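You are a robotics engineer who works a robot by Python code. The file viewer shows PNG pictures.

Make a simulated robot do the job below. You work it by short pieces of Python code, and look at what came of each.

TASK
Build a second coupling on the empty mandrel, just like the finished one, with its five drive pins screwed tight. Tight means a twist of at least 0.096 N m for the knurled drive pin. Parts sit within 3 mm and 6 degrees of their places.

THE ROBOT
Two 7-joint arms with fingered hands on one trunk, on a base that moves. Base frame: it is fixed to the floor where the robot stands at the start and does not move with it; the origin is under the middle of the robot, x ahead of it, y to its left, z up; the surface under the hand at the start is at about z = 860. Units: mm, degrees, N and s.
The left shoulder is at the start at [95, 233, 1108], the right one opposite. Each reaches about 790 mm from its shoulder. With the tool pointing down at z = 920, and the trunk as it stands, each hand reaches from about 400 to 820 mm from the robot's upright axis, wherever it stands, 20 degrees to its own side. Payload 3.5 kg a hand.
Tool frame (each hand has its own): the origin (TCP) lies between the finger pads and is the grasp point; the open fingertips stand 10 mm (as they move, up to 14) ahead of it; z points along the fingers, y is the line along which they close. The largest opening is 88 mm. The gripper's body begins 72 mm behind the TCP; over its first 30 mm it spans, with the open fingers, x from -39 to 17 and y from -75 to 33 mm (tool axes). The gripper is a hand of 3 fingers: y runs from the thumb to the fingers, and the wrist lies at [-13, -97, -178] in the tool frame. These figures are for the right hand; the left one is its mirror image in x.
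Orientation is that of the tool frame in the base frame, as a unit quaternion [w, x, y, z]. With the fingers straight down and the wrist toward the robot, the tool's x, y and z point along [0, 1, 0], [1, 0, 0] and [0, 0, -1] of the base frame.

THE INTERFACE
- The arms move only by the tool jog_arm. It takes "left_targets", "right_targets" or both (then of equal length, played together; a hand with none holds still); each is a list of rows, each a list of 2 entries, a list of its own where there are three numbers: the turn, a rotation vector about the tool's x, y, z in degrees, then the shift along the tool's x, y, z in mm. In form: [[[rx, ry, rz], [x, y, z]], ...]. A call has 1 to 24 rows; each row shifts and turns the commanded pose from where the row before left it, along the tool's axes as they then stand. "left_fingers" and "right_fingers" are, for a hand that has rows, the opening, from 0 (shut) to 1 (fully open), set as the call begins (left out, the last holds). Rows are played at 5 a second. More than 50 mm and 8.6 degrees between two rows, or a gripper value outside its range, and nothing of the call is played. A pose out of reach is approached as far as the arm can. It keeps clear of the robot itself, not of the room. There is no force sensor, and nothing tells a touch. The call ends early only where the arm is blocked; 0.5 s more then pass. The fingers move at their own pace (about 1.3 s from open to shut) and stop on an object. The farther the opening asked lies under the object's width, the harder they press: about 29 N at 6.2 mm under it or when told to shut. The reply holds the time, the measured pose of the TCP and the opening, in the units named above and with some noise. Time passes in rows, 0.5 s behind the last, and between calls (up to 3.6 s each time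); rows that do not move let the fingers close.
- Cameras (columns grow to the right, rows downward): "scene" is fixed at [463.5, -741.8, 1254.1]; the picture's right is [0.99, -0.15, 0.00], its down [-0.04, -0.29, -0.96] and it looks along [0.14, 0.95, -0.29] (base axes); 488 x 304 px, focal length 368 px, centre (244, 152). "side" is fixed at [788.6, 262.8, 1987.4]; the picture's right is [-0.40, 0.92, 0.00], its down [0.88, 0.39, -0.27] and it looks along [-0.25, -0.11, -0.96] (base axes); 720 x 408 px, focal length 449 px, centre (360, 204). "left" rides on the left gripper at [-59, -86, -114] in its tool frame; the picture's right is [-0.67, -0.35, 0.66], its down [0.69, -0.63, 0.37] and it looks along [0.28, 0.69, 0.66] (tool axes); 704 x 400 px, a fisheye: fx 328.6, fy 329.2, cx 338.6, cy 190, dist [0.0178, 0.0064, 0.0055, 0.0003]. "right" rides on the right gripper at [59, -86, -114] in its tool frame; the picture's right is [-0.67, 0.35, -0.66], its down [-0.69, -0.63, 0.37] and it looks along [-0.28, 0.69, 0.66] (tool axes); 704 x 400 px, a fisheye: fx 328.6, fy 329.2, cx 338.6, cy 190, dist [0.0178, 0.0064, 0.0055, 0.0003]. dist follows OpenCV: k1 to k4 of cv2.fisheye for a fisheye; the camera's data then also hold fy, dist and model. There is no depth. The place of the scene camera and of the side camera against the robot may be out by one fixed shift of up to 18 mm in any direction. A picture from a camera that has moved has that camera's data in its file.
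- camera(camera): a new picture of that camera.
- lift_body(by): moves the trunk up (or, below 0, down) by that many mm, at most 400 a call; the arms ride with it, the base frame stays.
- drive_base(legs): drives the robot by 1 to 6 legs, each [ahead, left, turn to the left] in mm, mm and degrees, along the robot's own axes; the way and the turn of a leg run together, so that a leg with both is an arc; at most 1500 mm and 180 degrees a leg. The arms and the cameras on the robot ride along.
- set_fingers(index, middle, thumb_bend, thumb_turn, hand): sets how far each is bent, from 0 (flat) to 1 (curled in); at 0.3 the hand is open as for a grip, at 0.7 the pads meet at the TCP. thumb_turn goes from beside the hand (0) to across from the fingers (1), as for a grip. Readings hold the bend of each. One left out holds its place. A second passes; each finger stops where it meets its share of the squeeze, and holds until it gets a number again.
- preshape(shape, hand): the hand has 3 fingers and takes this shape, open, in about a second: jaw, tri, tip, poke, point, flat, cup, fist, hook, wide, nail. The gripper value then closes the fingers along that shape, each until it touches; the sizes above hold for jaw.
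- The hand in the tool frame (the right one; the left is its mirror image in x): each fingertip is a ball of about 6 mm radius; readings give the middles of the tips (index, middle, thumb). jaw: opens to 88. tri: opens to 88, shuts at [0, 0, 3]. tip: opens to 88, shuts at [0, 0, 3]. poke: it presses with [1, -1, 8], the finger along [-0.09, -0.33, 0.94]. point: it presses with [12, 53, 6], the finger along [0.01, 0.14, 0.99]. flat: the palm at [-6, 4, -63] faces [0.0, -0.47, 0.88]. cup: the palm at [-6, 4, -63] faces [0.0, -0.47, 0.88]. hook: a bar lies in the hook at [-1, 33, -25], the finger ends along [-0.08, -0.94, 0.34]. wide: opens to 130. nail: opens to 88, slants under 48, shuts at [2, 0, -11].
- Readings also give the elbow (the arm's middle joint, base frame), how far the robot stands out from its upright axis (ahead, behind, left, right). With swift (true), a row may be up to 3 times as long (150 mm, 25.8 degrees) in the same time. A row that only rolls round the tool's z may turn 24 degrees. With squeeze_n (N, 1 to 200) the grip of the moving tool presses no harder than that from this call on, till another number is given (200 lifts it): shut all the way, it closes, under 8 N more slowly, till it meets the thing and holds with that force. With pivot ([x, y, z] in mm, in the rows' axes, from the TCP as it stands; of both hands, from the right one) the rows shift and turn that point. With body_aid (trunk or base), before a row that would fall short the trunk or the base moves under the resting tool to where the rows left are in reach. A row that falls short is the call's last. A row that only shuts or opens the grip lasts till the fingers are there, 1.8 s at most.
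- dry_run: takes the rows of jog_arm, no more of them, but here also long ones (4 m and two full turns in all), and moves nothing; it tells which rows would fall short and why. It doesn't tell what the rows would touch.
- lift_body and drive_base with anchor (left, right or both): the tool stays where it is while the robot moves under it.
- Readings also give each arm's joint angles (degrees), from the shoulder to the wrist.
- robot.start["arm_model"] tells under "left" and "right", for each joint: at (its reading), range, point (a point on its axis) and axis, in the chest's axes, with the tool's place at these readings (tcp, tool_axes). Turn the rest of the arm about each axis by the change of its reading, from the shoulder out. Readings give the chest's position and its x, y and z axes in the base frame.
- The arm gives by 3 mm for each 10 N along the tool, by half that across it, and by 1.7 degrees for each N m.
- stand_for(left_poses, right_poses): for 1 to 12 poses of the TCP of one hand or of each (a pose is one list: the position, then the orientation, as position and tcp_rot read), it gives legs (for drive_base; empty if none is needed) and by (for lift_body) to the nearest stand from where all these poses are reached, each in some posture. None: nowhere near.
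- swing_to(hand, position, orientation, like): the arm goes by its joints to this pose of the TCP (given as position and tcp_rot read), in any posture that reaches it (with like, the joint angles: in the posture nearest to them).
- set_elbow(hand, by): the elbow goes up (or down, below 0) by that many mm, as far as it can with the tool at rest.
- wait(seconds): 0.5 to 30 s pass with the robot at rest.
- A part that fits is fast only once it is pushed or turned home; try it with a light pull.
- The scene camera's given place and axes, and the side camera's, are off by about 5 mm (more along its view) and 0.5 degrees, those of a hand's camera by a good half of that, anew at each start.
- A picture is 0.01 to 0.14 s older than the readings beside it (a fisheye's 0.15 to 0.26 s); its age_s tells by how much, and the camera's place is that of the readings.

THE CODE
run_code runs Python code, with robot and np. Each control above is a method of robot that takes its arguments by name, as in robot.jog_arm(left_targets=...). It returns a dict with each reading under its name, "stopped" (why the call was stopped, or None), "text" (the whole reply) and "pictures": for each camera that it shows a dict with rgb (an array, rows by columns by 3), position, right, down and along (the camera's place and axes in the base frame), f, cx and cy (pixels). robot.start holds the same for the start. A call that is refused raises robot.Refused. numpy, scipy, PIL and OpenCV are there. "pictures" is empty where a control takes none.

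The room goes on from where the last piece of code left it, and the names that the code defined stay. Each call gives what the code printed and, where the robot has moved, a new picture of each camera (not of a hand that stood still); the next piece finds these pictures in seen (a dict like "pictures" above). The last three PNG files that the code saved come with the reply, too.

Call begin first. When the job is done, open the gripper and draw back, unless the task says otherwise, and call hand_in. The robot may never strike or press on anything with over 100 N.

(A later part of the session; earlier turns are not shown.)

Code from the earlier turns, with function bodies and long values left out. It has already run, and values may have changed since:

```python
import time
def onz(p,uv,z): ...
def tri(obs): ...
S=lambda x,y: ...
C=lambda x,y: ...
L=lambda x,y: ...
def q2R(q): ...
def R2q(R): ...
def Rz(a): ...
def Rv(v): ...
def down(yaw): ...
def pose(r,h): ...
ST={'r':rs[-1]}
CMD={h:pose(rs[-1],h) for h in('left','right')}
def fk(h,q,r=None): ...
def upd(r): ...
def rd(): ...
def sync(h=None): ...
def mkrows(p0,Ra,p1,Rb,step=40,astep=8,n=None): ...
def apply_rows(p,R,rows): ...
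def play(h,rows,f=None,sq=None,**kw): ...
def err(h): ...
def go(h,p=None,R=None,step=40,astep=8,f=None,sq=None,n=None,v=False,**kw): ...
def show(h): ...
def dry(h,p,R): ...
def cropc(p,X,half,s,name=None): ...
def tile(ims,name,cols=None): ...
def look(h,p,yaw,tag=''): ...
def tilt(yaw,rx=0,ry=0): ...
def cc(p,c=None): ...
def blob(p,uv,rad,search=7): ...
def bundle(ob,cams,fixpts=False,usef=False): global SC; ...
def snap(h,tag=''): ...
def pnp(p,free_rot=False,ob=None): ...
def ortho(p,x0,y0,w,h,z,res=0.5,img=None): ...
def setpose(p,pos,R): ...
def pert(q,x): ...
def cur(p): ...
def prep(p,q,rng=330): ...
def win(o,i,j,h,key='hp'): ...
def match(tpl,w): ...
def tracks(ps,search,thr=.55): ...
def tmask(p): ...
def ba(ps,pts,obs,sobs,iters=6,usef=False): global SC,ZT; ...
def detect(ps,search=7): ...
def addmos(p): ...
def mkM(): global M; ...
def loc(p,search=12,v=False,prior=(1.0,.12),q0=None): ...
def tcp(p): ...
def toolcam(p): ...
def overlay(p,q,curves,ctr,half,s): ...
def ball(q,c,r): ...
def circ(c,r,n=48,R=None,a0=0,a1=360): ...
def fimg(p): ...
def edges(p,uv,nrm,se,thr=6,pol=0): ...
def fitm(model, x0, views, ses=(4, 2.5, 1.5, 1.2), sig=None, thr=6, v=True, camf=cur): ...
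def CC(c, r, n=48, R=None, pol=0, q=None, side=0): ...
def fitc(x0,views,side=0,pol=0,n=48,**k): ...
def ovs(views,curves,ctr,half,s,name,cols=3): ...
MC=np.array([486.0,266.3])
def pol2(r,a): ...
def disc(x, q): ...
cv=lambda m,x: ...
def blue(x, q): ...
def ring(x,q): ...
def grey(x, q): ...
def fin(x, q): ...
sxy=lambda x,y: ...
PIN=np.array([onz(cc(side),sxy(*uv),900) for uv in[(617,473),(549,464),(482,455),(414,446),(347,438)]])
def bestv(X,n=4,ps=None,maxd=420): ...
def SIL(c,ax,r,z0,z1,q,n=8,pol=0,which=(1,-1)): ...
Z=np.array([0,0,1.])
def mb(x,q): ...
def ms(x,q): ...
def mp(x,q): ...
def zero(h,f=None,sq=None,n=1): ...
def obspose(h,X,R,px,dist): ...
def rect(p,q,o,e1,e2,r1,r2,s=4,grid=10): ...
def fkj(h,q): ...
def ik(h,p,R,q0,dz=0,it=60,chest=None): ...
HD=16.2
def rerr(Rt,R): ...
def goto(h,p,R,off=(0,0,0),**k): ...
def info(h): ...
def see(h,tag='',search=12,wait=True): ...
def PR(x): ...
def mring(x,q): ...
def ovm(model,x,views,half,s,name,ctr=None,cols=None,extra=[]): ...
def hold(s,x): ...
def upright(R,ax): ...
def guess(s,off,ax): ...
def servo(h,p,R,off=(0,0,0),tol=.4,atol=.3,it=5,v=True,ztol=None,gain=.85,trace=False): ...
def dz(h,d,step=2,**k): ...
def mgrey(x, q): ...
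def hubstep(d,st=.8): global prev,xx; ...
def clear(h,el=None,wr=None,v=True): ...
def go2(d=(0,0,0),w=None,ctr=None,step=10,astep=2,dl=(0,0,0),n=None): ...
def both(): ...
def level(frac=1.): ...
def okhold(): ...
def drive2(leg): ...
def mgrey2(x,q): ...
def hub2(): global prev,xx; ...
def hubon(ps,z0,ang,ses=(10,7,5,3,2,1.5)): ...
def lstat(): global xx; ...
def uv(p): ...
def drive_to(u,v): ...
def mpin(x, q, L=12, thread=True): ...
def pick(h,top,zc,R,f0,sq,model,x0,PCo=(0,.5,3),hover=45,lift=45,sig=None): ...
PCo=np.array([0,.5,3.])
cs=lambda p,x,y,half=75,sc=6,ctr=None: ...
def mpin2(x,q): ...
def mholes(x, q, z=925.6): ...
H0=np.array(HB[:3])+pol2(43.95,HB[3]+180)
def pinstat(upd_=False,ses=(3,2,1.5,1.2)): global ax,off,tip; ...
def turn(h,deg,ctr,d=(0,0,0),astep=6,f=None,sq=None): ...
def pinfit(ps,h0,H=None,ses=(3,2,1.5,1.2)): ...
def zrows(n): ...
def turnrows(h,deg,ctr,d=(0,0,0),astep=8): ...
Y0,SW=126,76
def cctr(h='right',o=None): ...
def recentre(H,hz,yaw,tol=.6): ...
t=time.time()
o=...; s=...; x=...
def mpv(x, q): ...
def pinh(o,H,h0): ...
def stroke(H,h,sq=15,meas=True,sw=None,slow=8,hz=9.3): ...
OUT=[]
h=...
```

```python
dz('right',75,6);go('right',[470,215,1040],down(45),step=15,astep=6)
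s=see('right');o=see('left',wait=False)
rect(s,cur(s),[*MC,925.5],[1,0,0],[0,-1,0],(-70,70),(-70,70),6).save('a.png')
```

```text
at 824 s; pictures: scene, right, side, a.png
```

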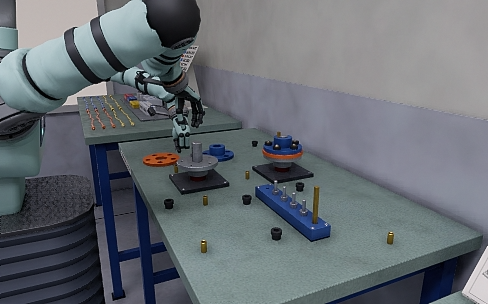

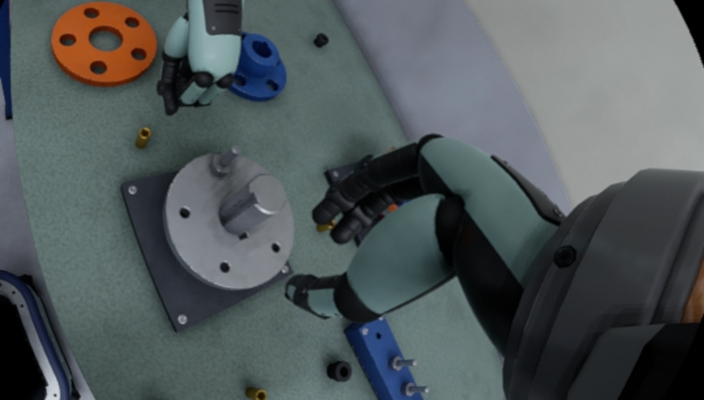

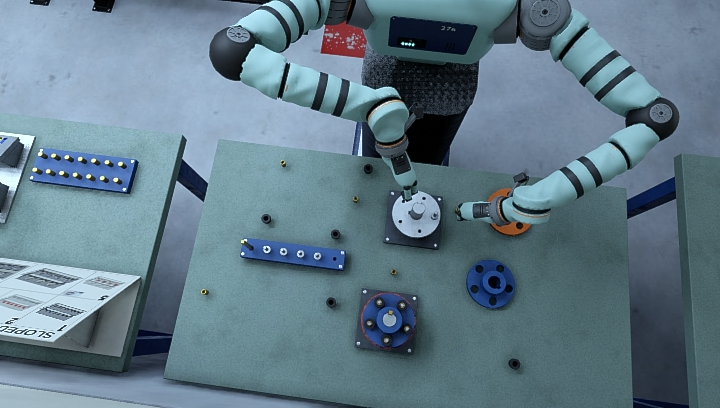

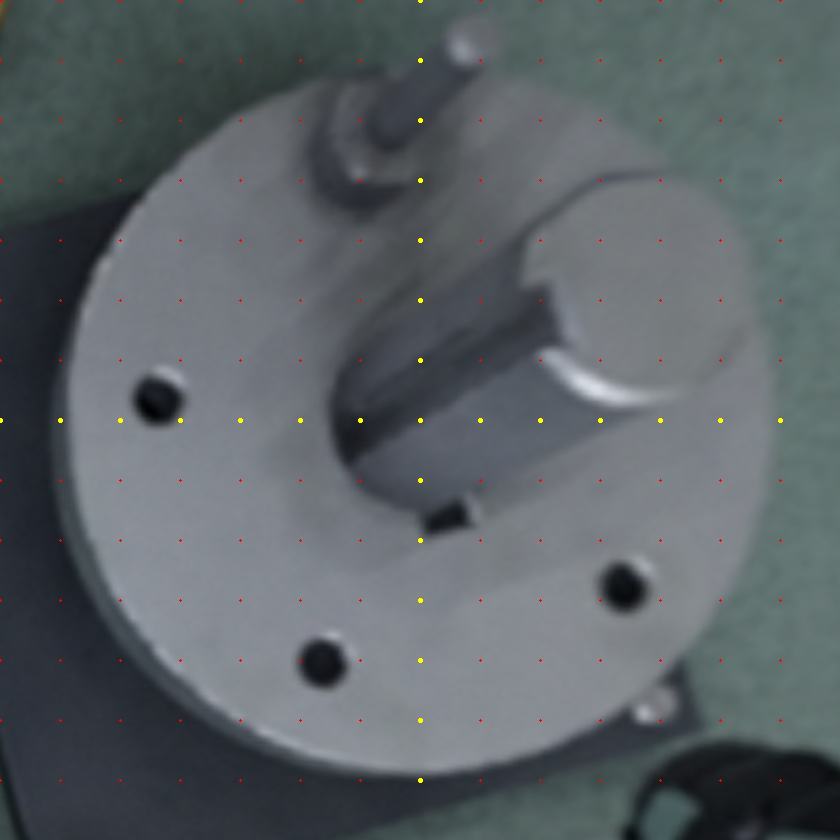

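```python
def hubfit(ps,ang,ses=(6,4,2,1.5)):
    return fitm(mholes,[*MC,925.5,ang],ps,ses=ses,sig=[.5,.5,.3,6],v=False)
HB=hubfit([s,o],-76);print(HB)
def pickpin(k):
    Rp=down(HD);P_=PIN[k][:2]
    p0=CMD['right'][0];go('right',[p0[0],p0[1],max(p0[2],1030)],step=20)
    goto('right',[*P_,1020],Rp,PCo,step=30,astep=7,f=.32,sq=15);goto('right',[*P_,942],Rp,PCo,step=12);clear('right')
    s=servo('right',[*P_,940],Rp,PCo,tol=.8,ztol=1.5,it=3)
    x=fitm(mpin,[*P_,887,0,0],[s],ses=(4,2,1.5),sig=[3,3,.2,.2,.2]);assert np.linalg.norm(x[:2]-P_)<1
    go('right',CMD['right'][0]+s['e']*[.7,.7,1]+[0,0,-41],step=4)
    s0=servo('right',[*P_,896.8],Rp,PCo,tol=.8,ztol=.45,it=5,gain=.7)
    zero('right',0,14,n=5);info('right');tp=np.array(ST['r']['right_fingertips'])
    s1=see('right');off,ax=hold(s1,[*P_,887,0,0])
    if abs(tp[2,1]+12)>4 or abs(tp[:2,1].mean()-10.5)>3.5:print('ODD GRIP');return s1,s1,off,ax,False
    dz('right',9,1);dz('right',31,4);s2=see('right');info('right')
    return s1,s2,off,ax,True
s1,s2,off,ax,ok=pickpin(1);print(off)
tile([overlay(p,cur(p),[c[0][c[3]] for c in mpin(guess(p,off,ax),cur(p))],(315,255),70,6) for p in(s1,s2)],'a.png')
```

```text
[486.11 266.71 925.68 -75.81]
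right elbow [ 450.8 -195.4 1227.4] clear [(133, 'cam', 'pin0'), (141, 'cam', 'pin1'), (153, 'cam', 'table'), (154, 'cam', 'mandrel')]
servo right 3 e [-0.06  0.24 -0.06] w [-0.05  0.32  0.3 ] n 138
fit [674.35  85.06 886.96  -0.12  -1.68] n 39 med 0.14 sd [0.17 0.1  0.25 0.23 0.43]
servo right 3 e [-0.04 -0.48 -0.03] w [ 0.05  0.14 -0.2 ] n 105
right w 12.3 tips [[8.4, 9.7, 2.8], [-8.4, 10.8, 3.1], [-0.6, -12.6, 1.9]] q [91.4, 58.2, -97.6, 93.8, 70.3, -55.9, 89.9] elbow [459.5, -185.9, 1199.1]
right w 12.1 tips [[8.4, 9.7, 2.8], [-8.4, 10.8, 3.1], [-0.6, -12.6, 1.9]] q [95.4, 61.0, -96.4, 95.7, 76.6, -59.0, 87.0] elbow [450.7, -195.6, 1220.2]
[-0.19  0.04 12.42]
at 847 s; pictures: scene, right, side, a.png
```

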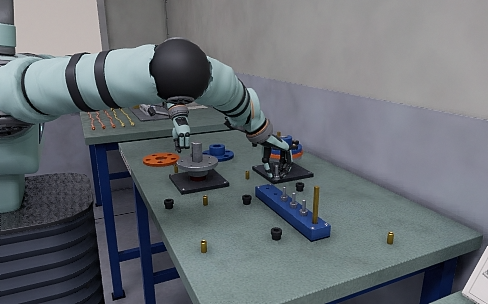

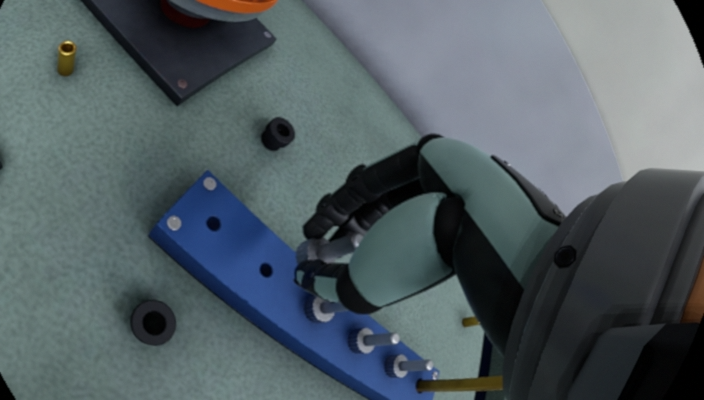

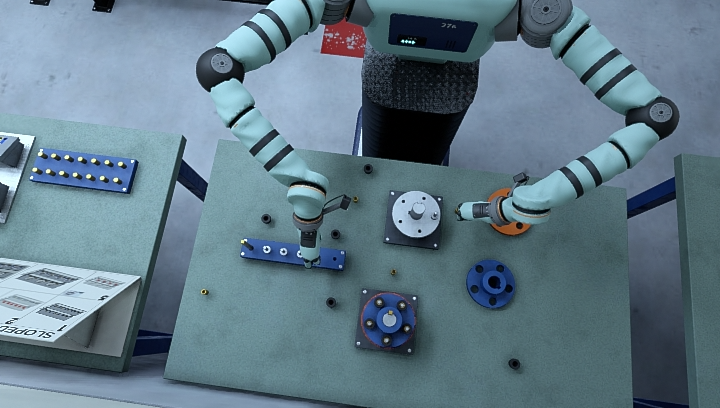

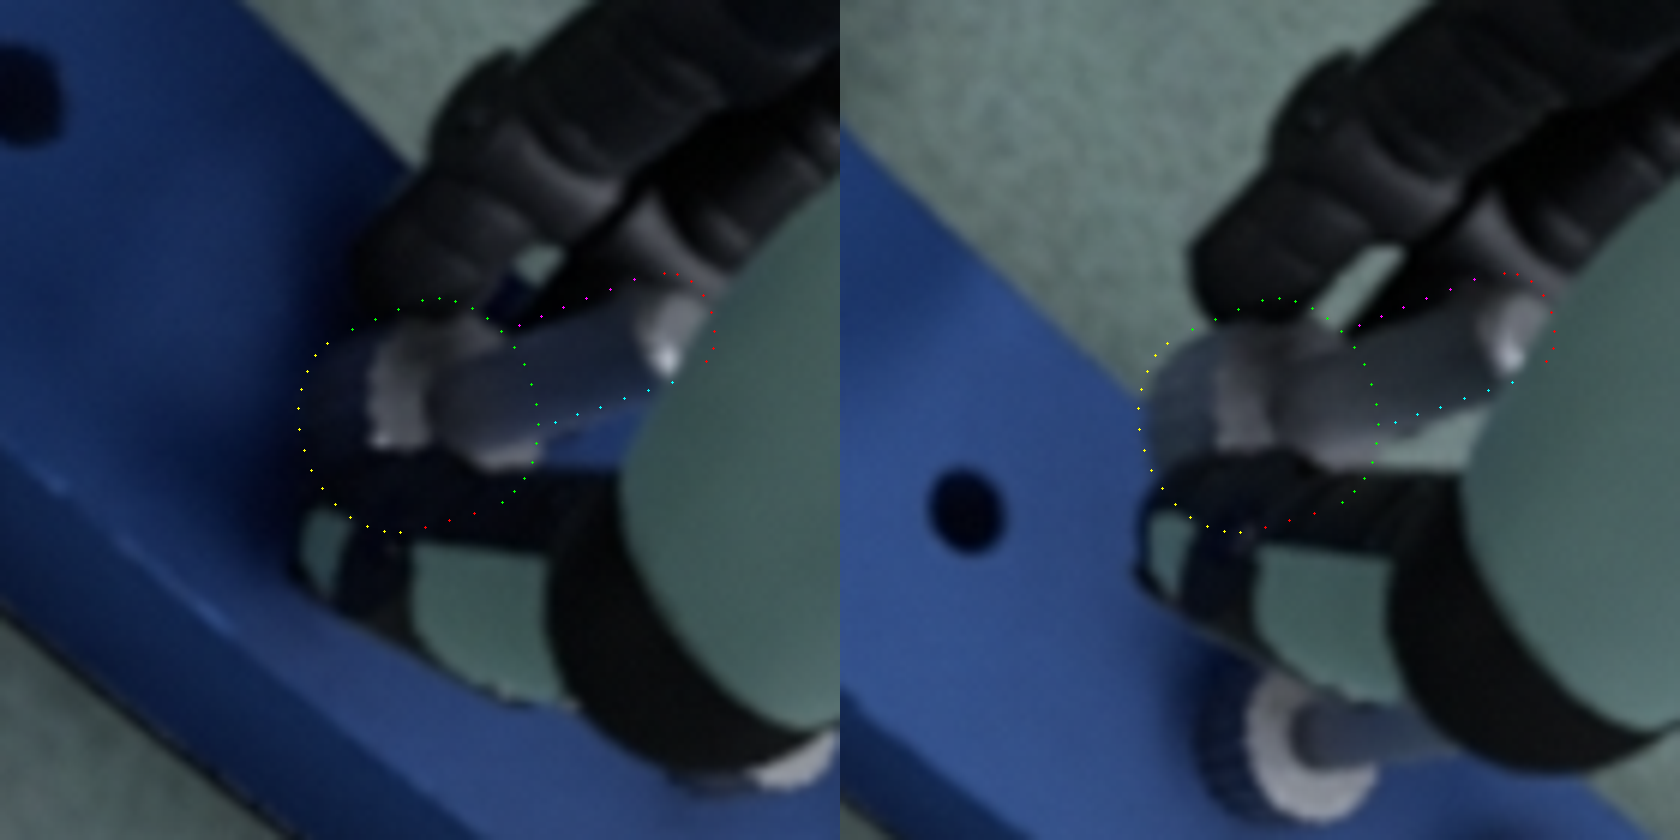

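```python
H0=np.array(HB[:3])+pol2(43.95,HB[3]+252);print(H0)
p0=CMD['right'][0];go('right',[p0[0],p0[1],1025],step=12)
goto('right',H0+[0,0,95],down(50),off,step=25,astep=5);clear('right')
goto('right',H0+[0,0,38],down(50),off,step=10);clear('right')
s=see('right');o=see('left',wait=False)
hb=hubfit([s,o],HB[3]);print(hb)
g=guess(s,off,ax);x=fitm(mpin2,g,[s,o],ses=(4,2,1.5,1.2),sig=[1,1,2,2,2],thr=4);print(np.array(g))
ovm(mpin2,x,[s,o],45,6,'a.png');ovm(mholes,hb,[s,o],110,3,'b.png')
```

```text
[442.25 269.64 925.68]
right elbow [ 452.1  -89.2 1283.7] clear [(192, 'cam', 'mandrel'), (212, 'fore', 'mandrel'), (231, 'upper', 'table'), (244, 'cam', 'table')]
right elbow [ 461.2  -73.9 1252.3] clear [(151, 'cam', 'mandrel'), (163, 'fore', 'mandrel'), (188, 'cam', 'table'), (229, 'fore', 'table')]
[486.08 266.6  925.6  -75.71]
fit [442.07 267.05 968.43  -1.72  -1.05] n 50 med 0.27 sd [0.13 0.18 0.1  0.46 0.34]
[441.03 268.19 968.68   0.01   0.08]
at 854 s; pictures: scene, right, side, a.png, b.png
```

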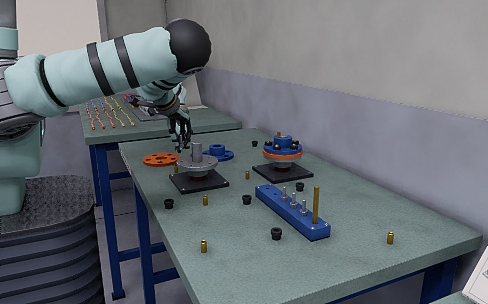

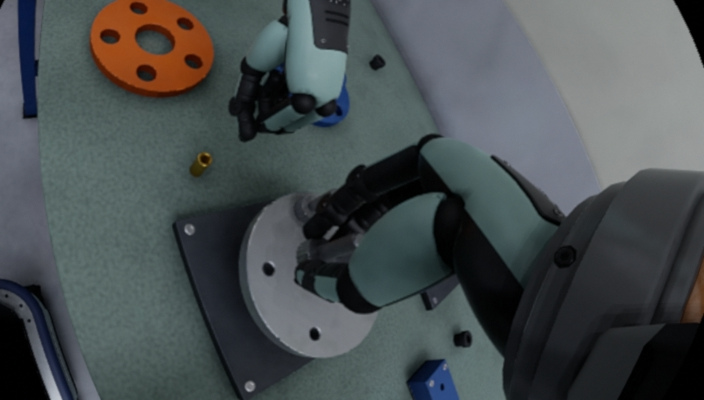

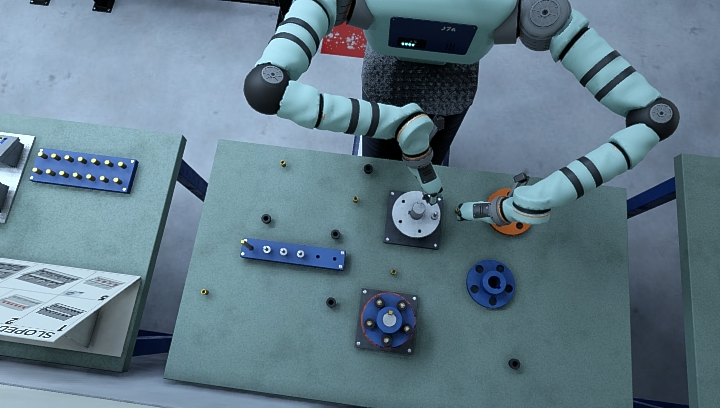

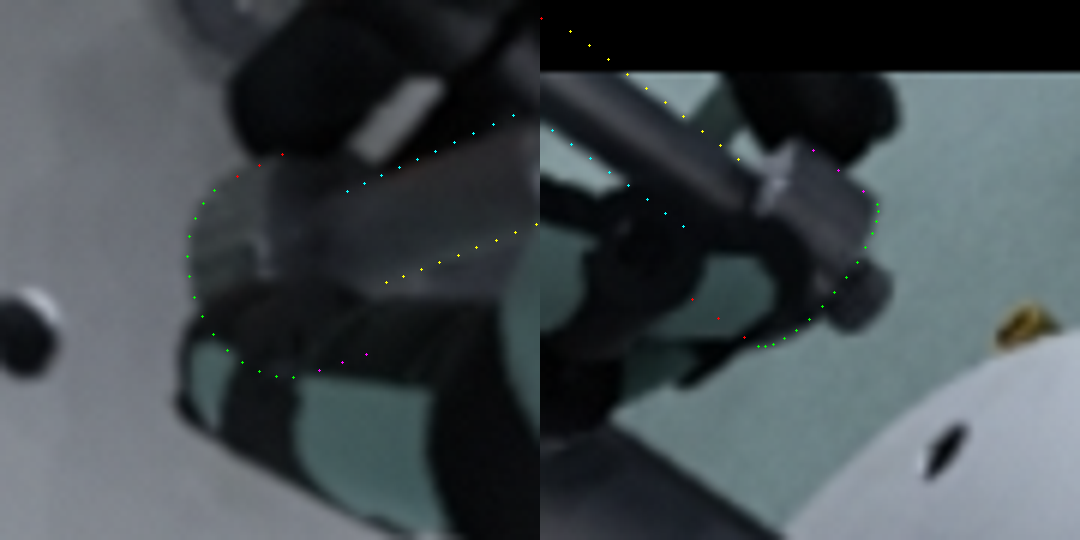

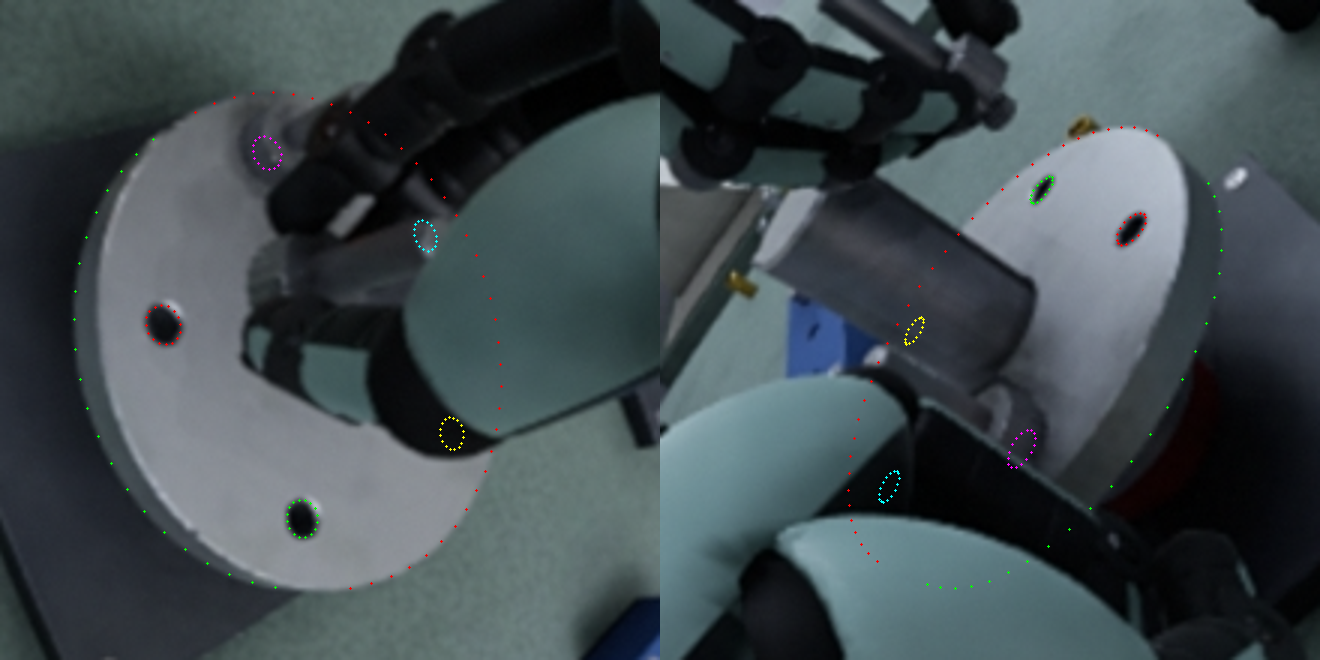

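```python
HB=list(hb);H0=np.array(hb[:3])+pol2(43.95,hb[3]+252);print(H0)
off,ax=hold(s,x);tip=off-6*ax;print(off,ax)
Rp=upright(down(78),ax)
goto('right',H0+[0,0,12],Rp,tip,step=8,astep=5)
s=servo('right',H0+[0,0,12],Rp,tip,tol=.6,ztol=2,it=3)
s,o,x=pinstat(True)
Rp=upright(CMD['right'][1],ax) if 0 else upright(down(78),ax)
s=servo('right',H0+[0,0,4],Rp,tip,tol=.4,ztol=1,it=5)
s,o,x=pinstat()
ovm(mpin2,x,[s,o],45,6,'a.png',extra=[circ(H0,4.1,20)])
```

```text
[442.22 269.45 925.6 ]
[-1.72 -0.16 12.67] [ 0.03  0.01 -1.  ]
servo right 2 e [0.48 0.35 0.65] w [0.   0.09 0.09] n 93
pin h 17.40 tip off [-0.86 -0.6 ] tilt [1.18 0.05] | hand h 17.35 xy [-0.44 -0.36] cmd-act [-0.09  2.23 -4.57] yaw 77.9 rot err [-0.01  0.09  0.09]
servo right 5 e [-0.64  0.2  -0.22] w [0.06 0.14 0.04] n 92
pin h 10.86 tip off [ 0.93 -0.06] tilt [-1.06 -0.86] | hand h 10.72 xy [0.48 0.03] cmd-act [-0.86  2.73 -5.3 ] yaw 78.0 rot err [-0.03 -0.07  0.18]
at 867 s; pictures: scene, right, side, a.png
```

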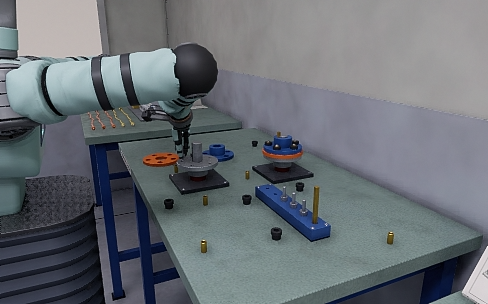

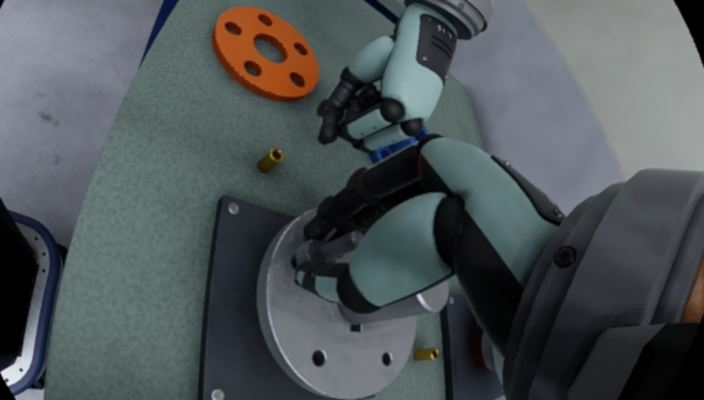

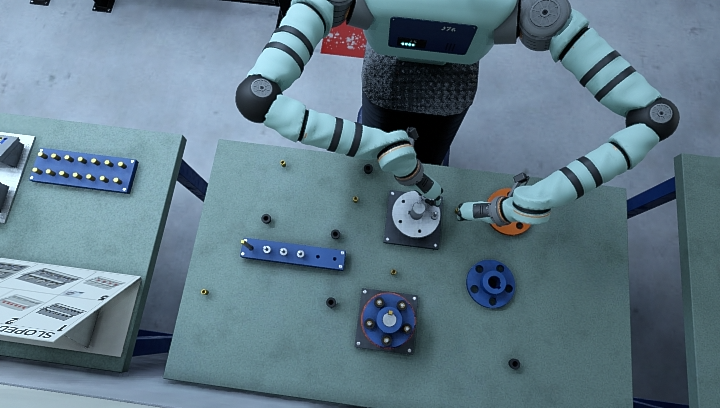

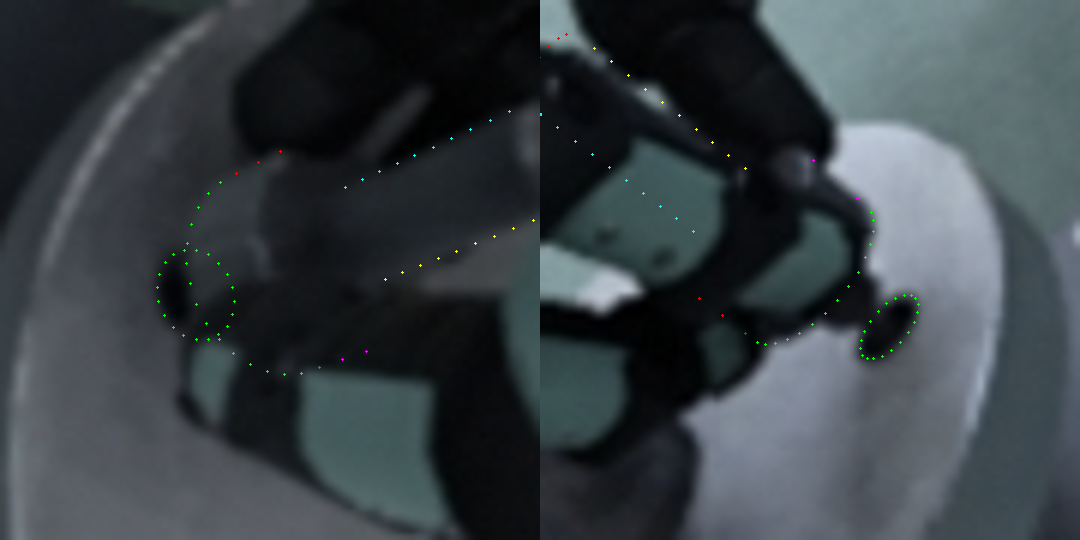

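```python
go('right',CMD['right'][0]+[-.5,0,-2.5],step=1.5);s,o,x=pinstat()
for i in range(3):
    dz('right',-1.5,.75);s,o,x=pinstat()
ovm(mpin2,x,[s,o],45,6,'a.png',extra=[circ(H0,4.1,20)])
```

```text
pin h 8.06 tip off [0.62 0.56] tilt [-1.13 -0.72] | hand h 7.80 xy [0.24 0.66] cmd-act [-1.11  2.1  -4.88] yaw 78.0 rot err [-0.04 -0.07  0.18]
pin h 7.23 tip off [0.14 0.75] tilt [-0.47 -1.13] | hand h 7.02 xy [-0.42  0.71] cmd-act [-0.45  2.04 -5.61] yaw 77.9 rot err [-0.04 -0.07  0.2 ]
pin h 5.40 tip off [0.43 0.65] tilt [ 0.34 -1.18] | hand h 5.43 xy [-0.6   0.69] cmd-act [-0.27  2.08 -5.51] yaw 77.9 rot err [-0.1  -0.03  0.23]
pin h 5.52 tip off [0.3  0.71] tilt [ 0.46 -1.07] | hand h 5.04 xy [-0.5  0.7] cmd-act [-0.36  2.08 -6.62] yaw 78.0 rot err [-0.15 -0.    0.19]
at 871 s; pictures: scene, right, side, a.png
```

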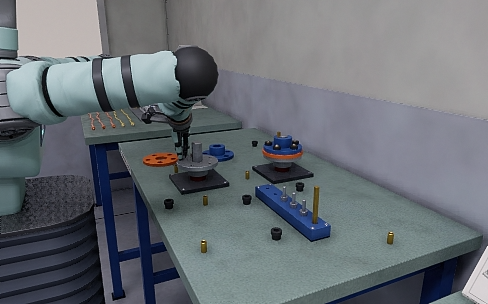

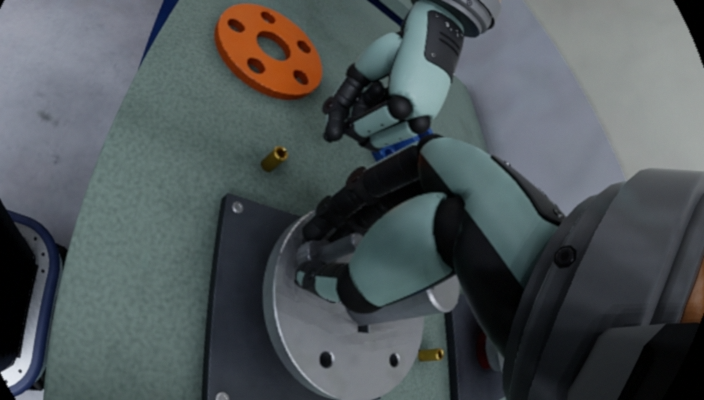

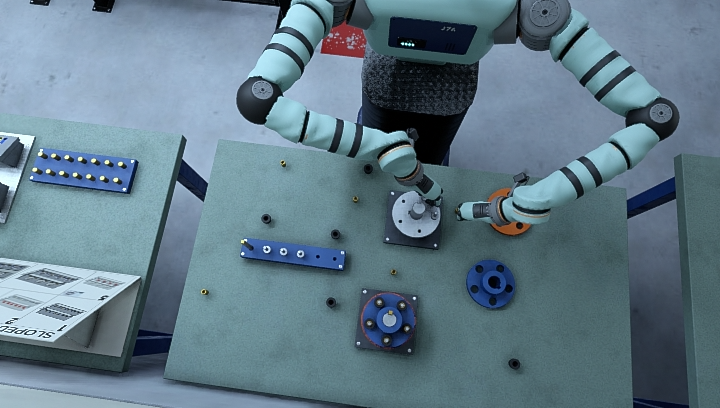

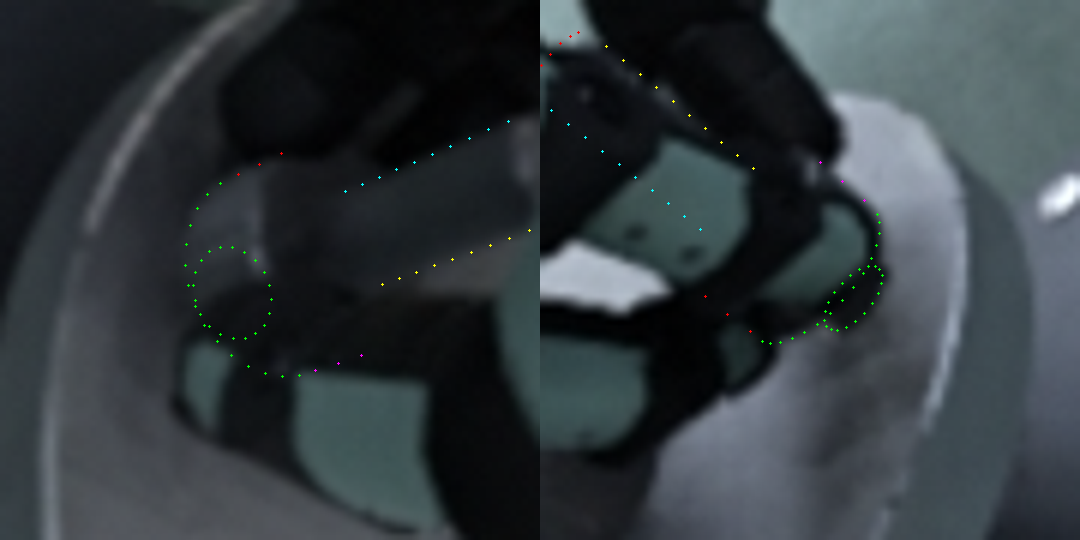

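```python
dz('right',-1.2,.6);s,o,x=pinstat()
turn('right',-28,cctr(),astep=5);s,o,x=pinstat()
dz('right',2,.7);s,o,x=pinstat()
dz('right',2,.7);s,o,x=pinstat()
dz('right',1.5,.7);s,o,x=pinstat()
ovm(mpin2,x,[s,o],45,6,'a.png',extra=[circ(H0,4.1,20)])
```

```text
pin h 5.46 tip off [0.45 0.85] tilt [ 1.22 -2.06] | hand h 4.77 xy [-0.38  0.81] cmd-act [-0.48  1.97 -7.56] yaw 77.9 rot err [-0.18  0.04  0.2 ]
pin h 3.46 tip off [2.02 1.13] tilt [ 0.65 -3.71] | hand h 4.36 xy [-0.6   0.98] cmd-act [-0.96  1.54 -7.14] yaw 50.0 rot err [-0.18  0.31  0.15]
pin h 5.14 tip off [0.41 0.55] tilt [-0.54 -0.8 ] | hand h 4.82 xy [-0.8   0.83] cmd-act [-0.77  1.68 -5.6 ] yaw 50.0 rot err [-0.12  0.24  0.16]
pin h 5.29 tip off [0.6  1.06] tilt [ 0.38 -0.93] | hand h 6.02 xy [-0.52  0.84] cmd-act [-1.07  1.65 -4.8 ] yaw 50.0 rot err [-0.05  0.12  0.14]
pin h 5.39 tip off [0.64 1.24] tilt [ 0.34 -0.82] | hand h 6.13 xy [-0.4   1.01] cmd-act [-1.19  1.49 -3.41] yaw 50.0 rot err [-0.08  0.14  0.14]
at 878 s; pictures: scene, right, side, a.png
```

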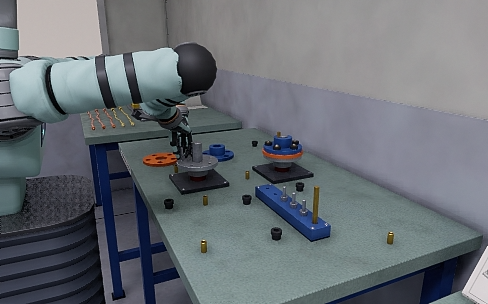

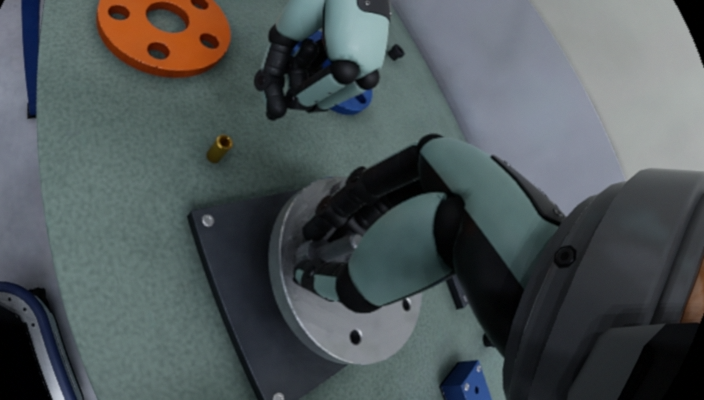

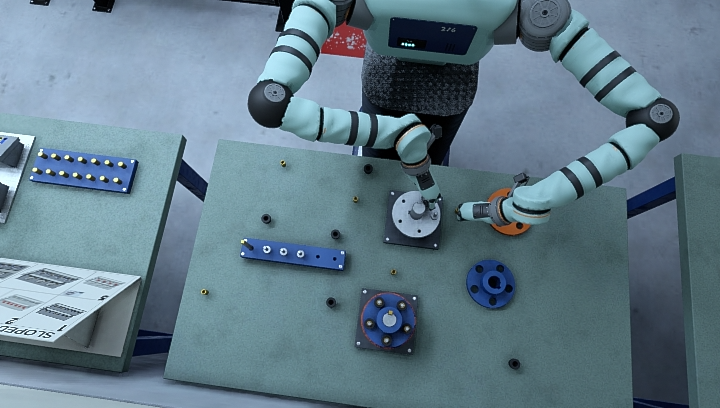

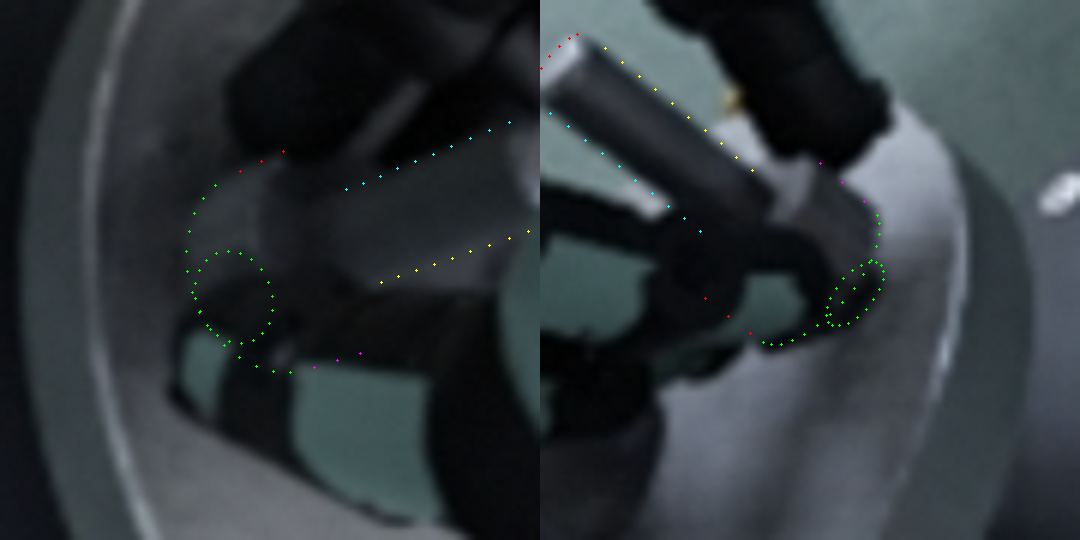

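```python
dz('right',1.2,.6);s,o,x=pinstat()
held=x[2]-H0[2]<6.0
dz('right',-3.4,.8);s,o,x=pinstat();print(held)
```

```text
pin h 6.01 tip off [1.06 1.16] tilt [ 0.68 -0.44] | hand h 6.97 xy [-0.05  0.82] cmd-act [-1.55  1.68 -3.05] yaw 50.0 rot err [-0.06  0.13  0.13]
pin h 5.20 tip off [0.41 0.8 ] tilt [ 0.12 -0.95] | hand h 5.67 xy [-0.8   0.45] cmd-act [-0.78  2.05 -5.15] yaw 50.0 rot err [-0.09  0.19  0.13]
False
at 882 s; pictures: scene, side
```

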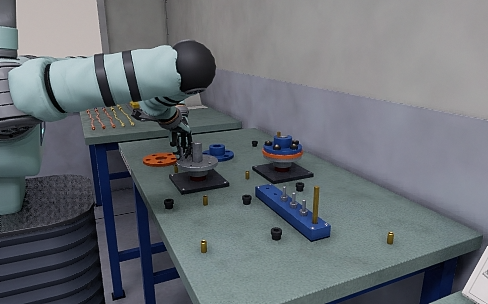

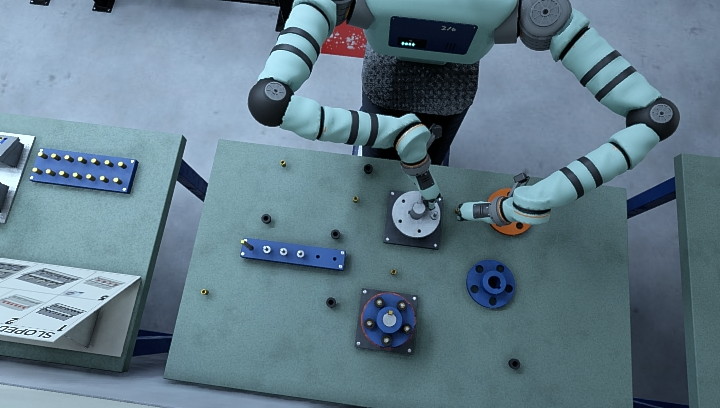

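```python
dz('right',-1.2,.6);turn('right',-8,cctr(),astep=4);dz('right',1,.5)
zero('right',.26,14,n=4);info('right');s=see('right');o=see('left',wait=False);x=pinfit([s,o],5.3);print(np.array(x[:3])-H0,x[3:])
ovm(mpin,x,[s,o],55,5,'a.png',extra=[circ(H0,4.1,20)]);print(hubfit([s,o],HB[3]))
```

```text
right w 21.8 tips [[8.1, 16.6, 2.3], [-8.2, 16.7, 3.6], [-0.4, -17.4, 1.2]] q [103.5, 37.0, -92.5, 117.1, 73.7, -75.0, 111.2] elbow [468.5, -63.3, 1219.9]
[0.06 0.63 5.21] [-0.05 -0.24]
[485.84 266.32 925.61 -76.66]
at 886 s; pictures: scene, right, side, a.png
```

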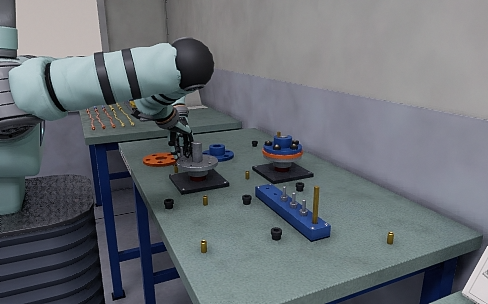

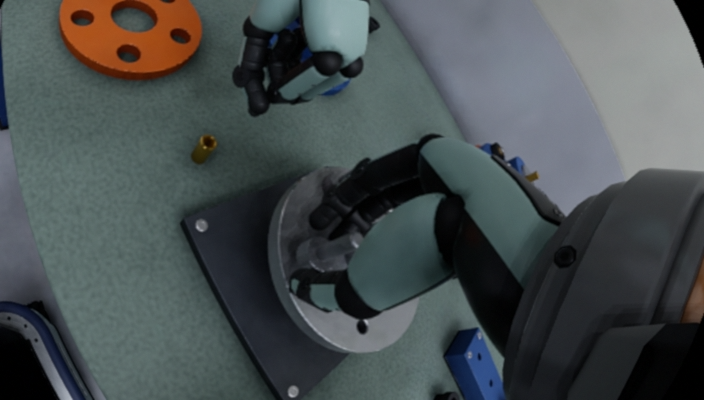

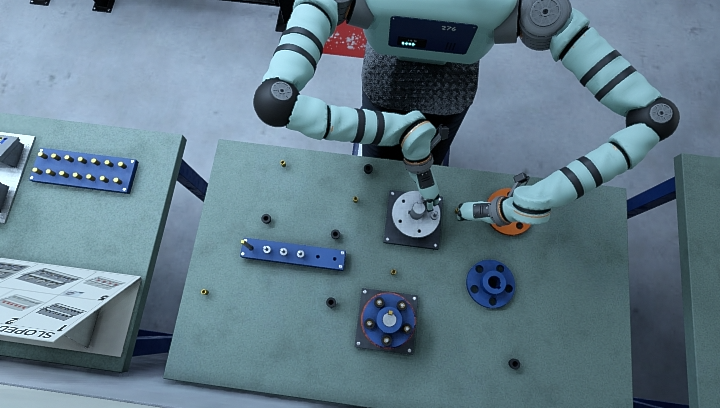

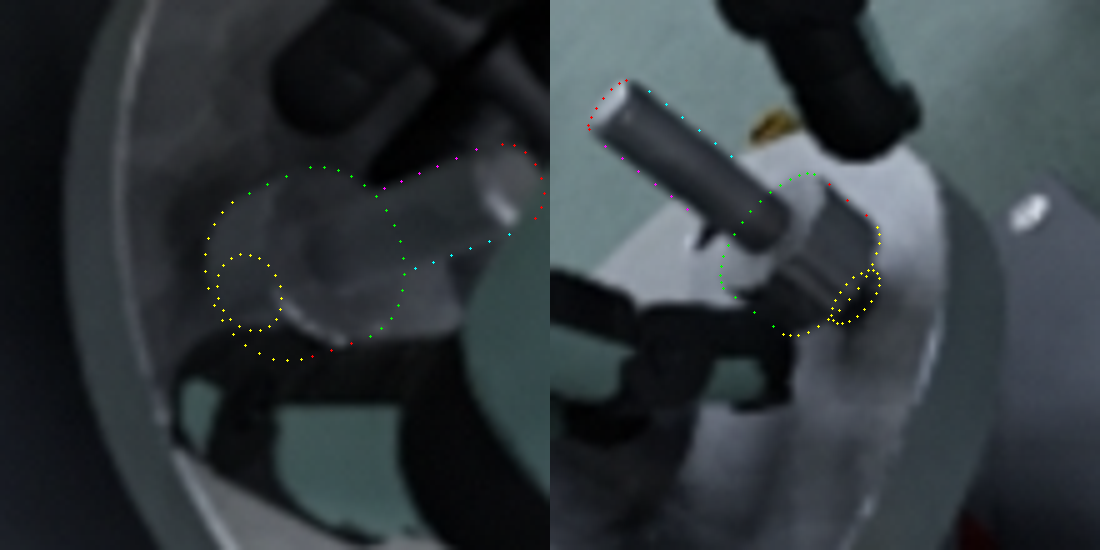

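```python
import time
H0=np.array([x[0],x[1],H0[2]]);h=5.25;NS=0
zero('right',.33,15,n=2)
def curyaw(h='right'): R=CMD[h][1];return np.degrees(np.arctan2(R[1,1],R[0,1]))
def startpose(H,h,hz=9.3):
    turn('right',Y0-curyaw(),cctr(),astep=7)
    return servo('right',[H[0],H[1],H[2]+max(h+6.3,hz)],down(Y0),PCo,tol=.7,ztol=.5,it=4,gain=.7)
startpose(H0,h)
t=time.time()
for i in range(7):
    out=stroke(H0,h,sq=15,meas=i in(0,3,6));h-=.264;NS+=1
    if out is not None:
        print(NS,round(h,2));xx=out[0]
        if abs(xx[0])>3:break
        rad=(H0[:2]-MC)/np.linalg.norm(H0[:2]-MC);H0[:2]+=.7*xx[0]*np.array([-rad[1],rad[0]])
print(time.time()-t,H0,h)
```

```text
servo right 3 e [0.57 0.32 0.13] w [-0.11  0.27  0.01] n 83
e [0.53 0.32 0.13] pin [ 0.57 -0.14  4.08] hand [ 0.06  0.91 11.39] twist -0.12 rel [-0.03  0.    0.02] w 10.1 [[6.9, 9.2, 2.9], [-8.2, 9.3, 2.9], [-0.4, -12.8, 1.8]]
1 4.99
e [ 0.02 -0.36 -0.78] pin [-0.19 -0.24  3.97] hand [-1.62  0.47 10.31] twist 0.00 rel [-0.23 -0.2  -0.01] w 10.8 [[6.9, 10.2, 2.7], [-8.3, 13.3, 3.0], [0.2, -9.8, 1.4]]
4 4.19
e [-0.21  1.13  0.01] pin [ 0.86 -0.06  3.22] hand [ 0.94 -0.1   9.48] twist 0.21 rel [-0.04  0.01  0.03] w 11.4 [[8.2, 9.1, 2.2], [-8.6, 10.8, 2.9], [-0.2, -12.2, 2.1]]
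7 3.4
148.08324146270752 [442.21 269.21 925.6 ] 3.4019999999999984
at 962 s; pictures: scene, right, side
```

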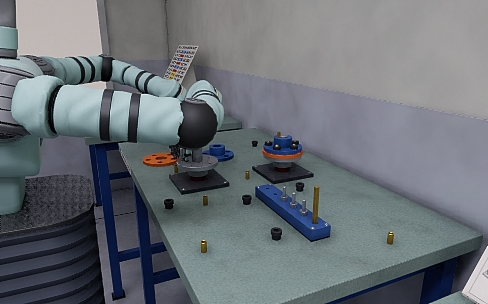

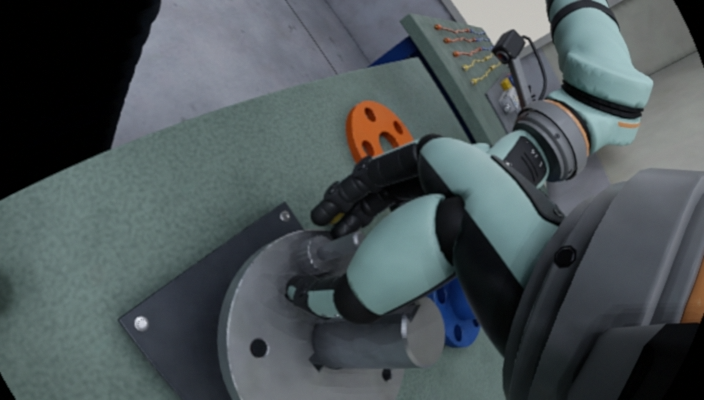

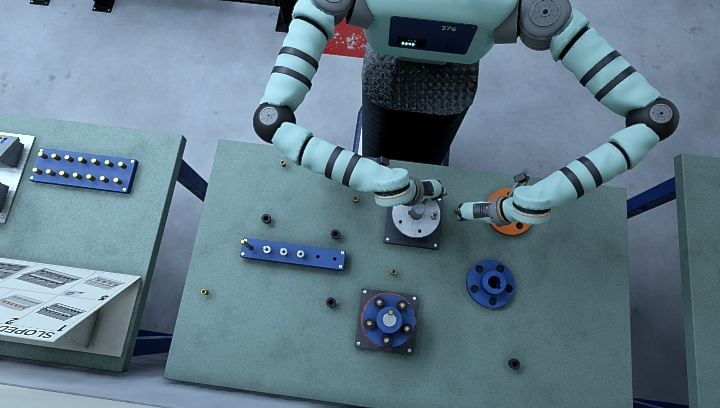

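```python
def runs(n,meas=(),sq=15):
    global h,NS,H0,lastout
    for i in range(n):
        out=stroke(H0,h,sq=sq,meas=(i in meas));h-=.264;NS+=1
        if out is not None:
            lastout=out;print(NS,round(h,2));xx=out[0]
            if abs(xx[0])>3:print('HUB MOVED');break
            rad=(H0[:2]-MC)/np.linalg.norm(H0[:2]-MC);H0[:2]+=.7*xx[0]*np.array([-rad[1],rad[0]])
h=3.3;runs(8,(2,5,7))
xx,s,o,s2=lastout;x=pinfit([s2,o],h);print(np.array(x[:3])-H0,x[3:]);ovm(mpin,x,[s2,o],55,5,'a.png')
```

```text
e [-0.08  0.31 -0.41] pin [-0.49 -0.1   2.47] hand [0.97 0.25 9.4 ] twist 0.12 rel [-0.01  0.01  0.04] w 10.1 [[6.8, 11.4, 3.2], [-8.1, 10.0, 2.8], [-0.2, -11.7, 1.6]]
10 2.51
e [-0.85  0.18  0.63] pin [ 0.11 -0.16  1.57] hand [ 1.09 -0.07  9.04] twist 0.19 rel [-0.01 -0.    0.02] w 10.6 [[6.9, 10.8, 2.6], [-8.2, 10.2, 2.2], [0.1, -11.8, 2.1]]
13 1.72
e [0.04 0.29 0.66] pin [ 0.35 -0.11  1.14] hand [ 0.98 -0.82  9.7 ] twist 0.13 rel [-0.05  0.05  0.05] w 10.8 [[7.3, 11.2, 3.6], [-7.2, 10.1, 3.2], [-0.4, -12.2, 2.3]]
15 1.19
[ 0.52 -0.27  1.39] [-0.34 -0.82]
at 1040 s; pictures: scene, side, a.png
```

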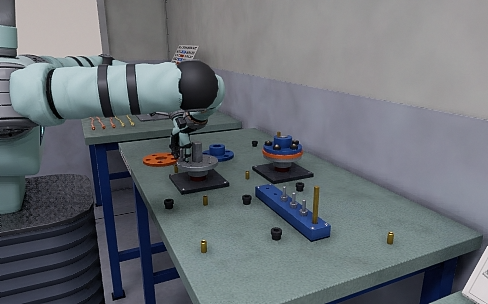

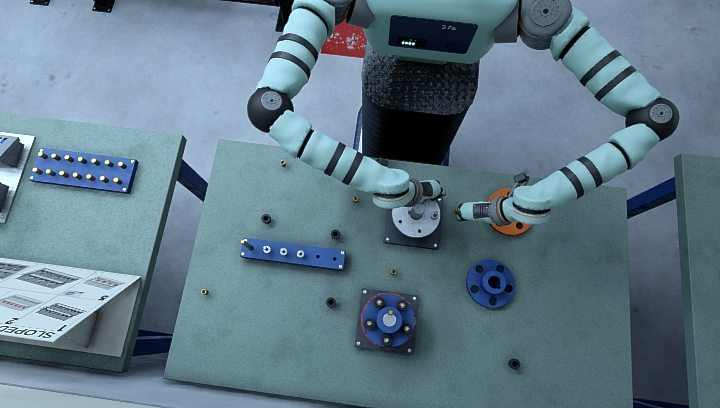

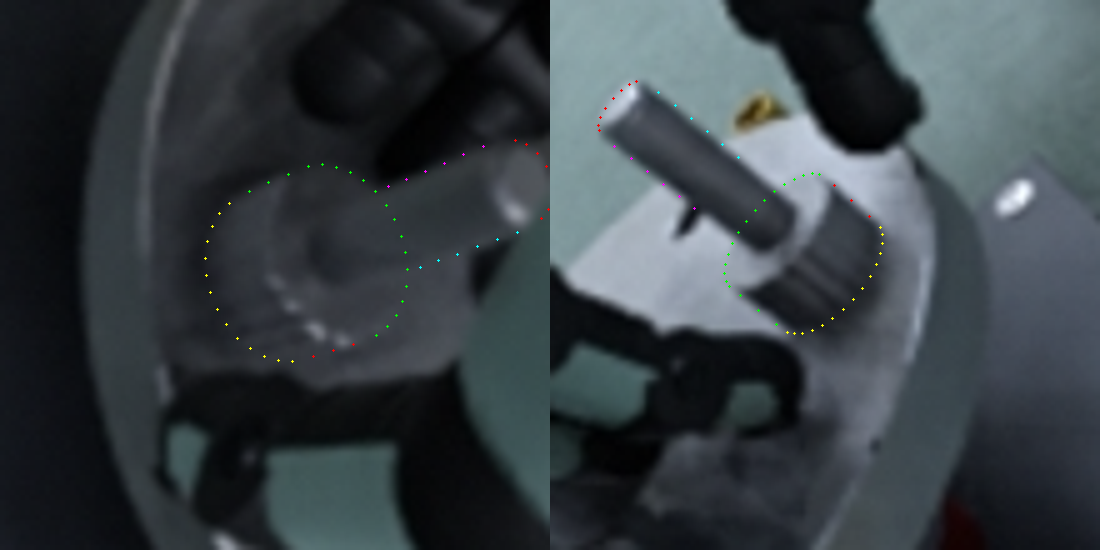

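```python
runs(1,(0,))
PH={1:0,2:h}
# index the hub
def indexhub(deg,y0=85,hz=10.5,sq=10):
    global H0
    turn('right',y0-curyaw(),cctr(),astep=7)
    servo('right',[H0[0],H0[1],H0[2]+hz],down(y0),PCo,tol=.8,ztol=.6,it=3,gain=.7)
    zero('right',0,sq,n=4);info('right')
    s=see('right');a,Ra=tcp(s);d=CMD['right'][0]-a
    ctr=np.array([HB[0],HB[1],0])+d*[1,1,0]
    turn('right',deg,ctr,astep=4);info('right')
    zero('right',.33,sq,n=4)
    s=see('right');o=see('left',wait=False)
    return s,o
s,o=indexhub(-72)
hb=hubfit([s,o],HB[3]-72-1);print(hb);ovm(mholes,hb,[s,o],110,3,'b.png');clear('right')
```

```text
e [-0.02  0.56 -0.77] pin [-0.33  0.2   0.77] hand [0.82 0.2  9.05] twist 0.02 rel [-0.04  0.02  0.01] w 8.8 [[7.6, 10.2, 4.3], [-6.8, 10.1, 4.5], [0.4, -11.8, 2.0]]
16 0.92
servo right 3 e [ 0.59  0.22 -0.12] w [0.01 0.18 0.08] n 87
right w 9.3 tips [[7.6, 10.1, 4.1], [-7.0, 12.5, 3.9], [-0.2, -12.4, 1.8]] q [121.0, 37.9, -117.9, 110.4, 80.1, -16.7, 46.0] elbow [442.2, -54.4, 1299.6]
right w 10.1 tips [[7.1, 9.1, 3.2], [-7.7, 11.3, 2.7], [0.0, -13.0, 1.7]] q [124.0, 19.2, -110.4, 99.1, 92.4, -73.0, 137.8] elbow [414.9, 46.6, 1287.7]
[ 486.1   266.61  925.87 -143.46]
right elbow [ 412.8   43.7 1287.1] clear [(115, 'fore', 'mandrel'), (116, 'cam', 'mandrel'), (146, 'cam', 'table'), (187, 'fore', 'table')]
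at 1065 s; pictures: scene, right, side, b.png
```

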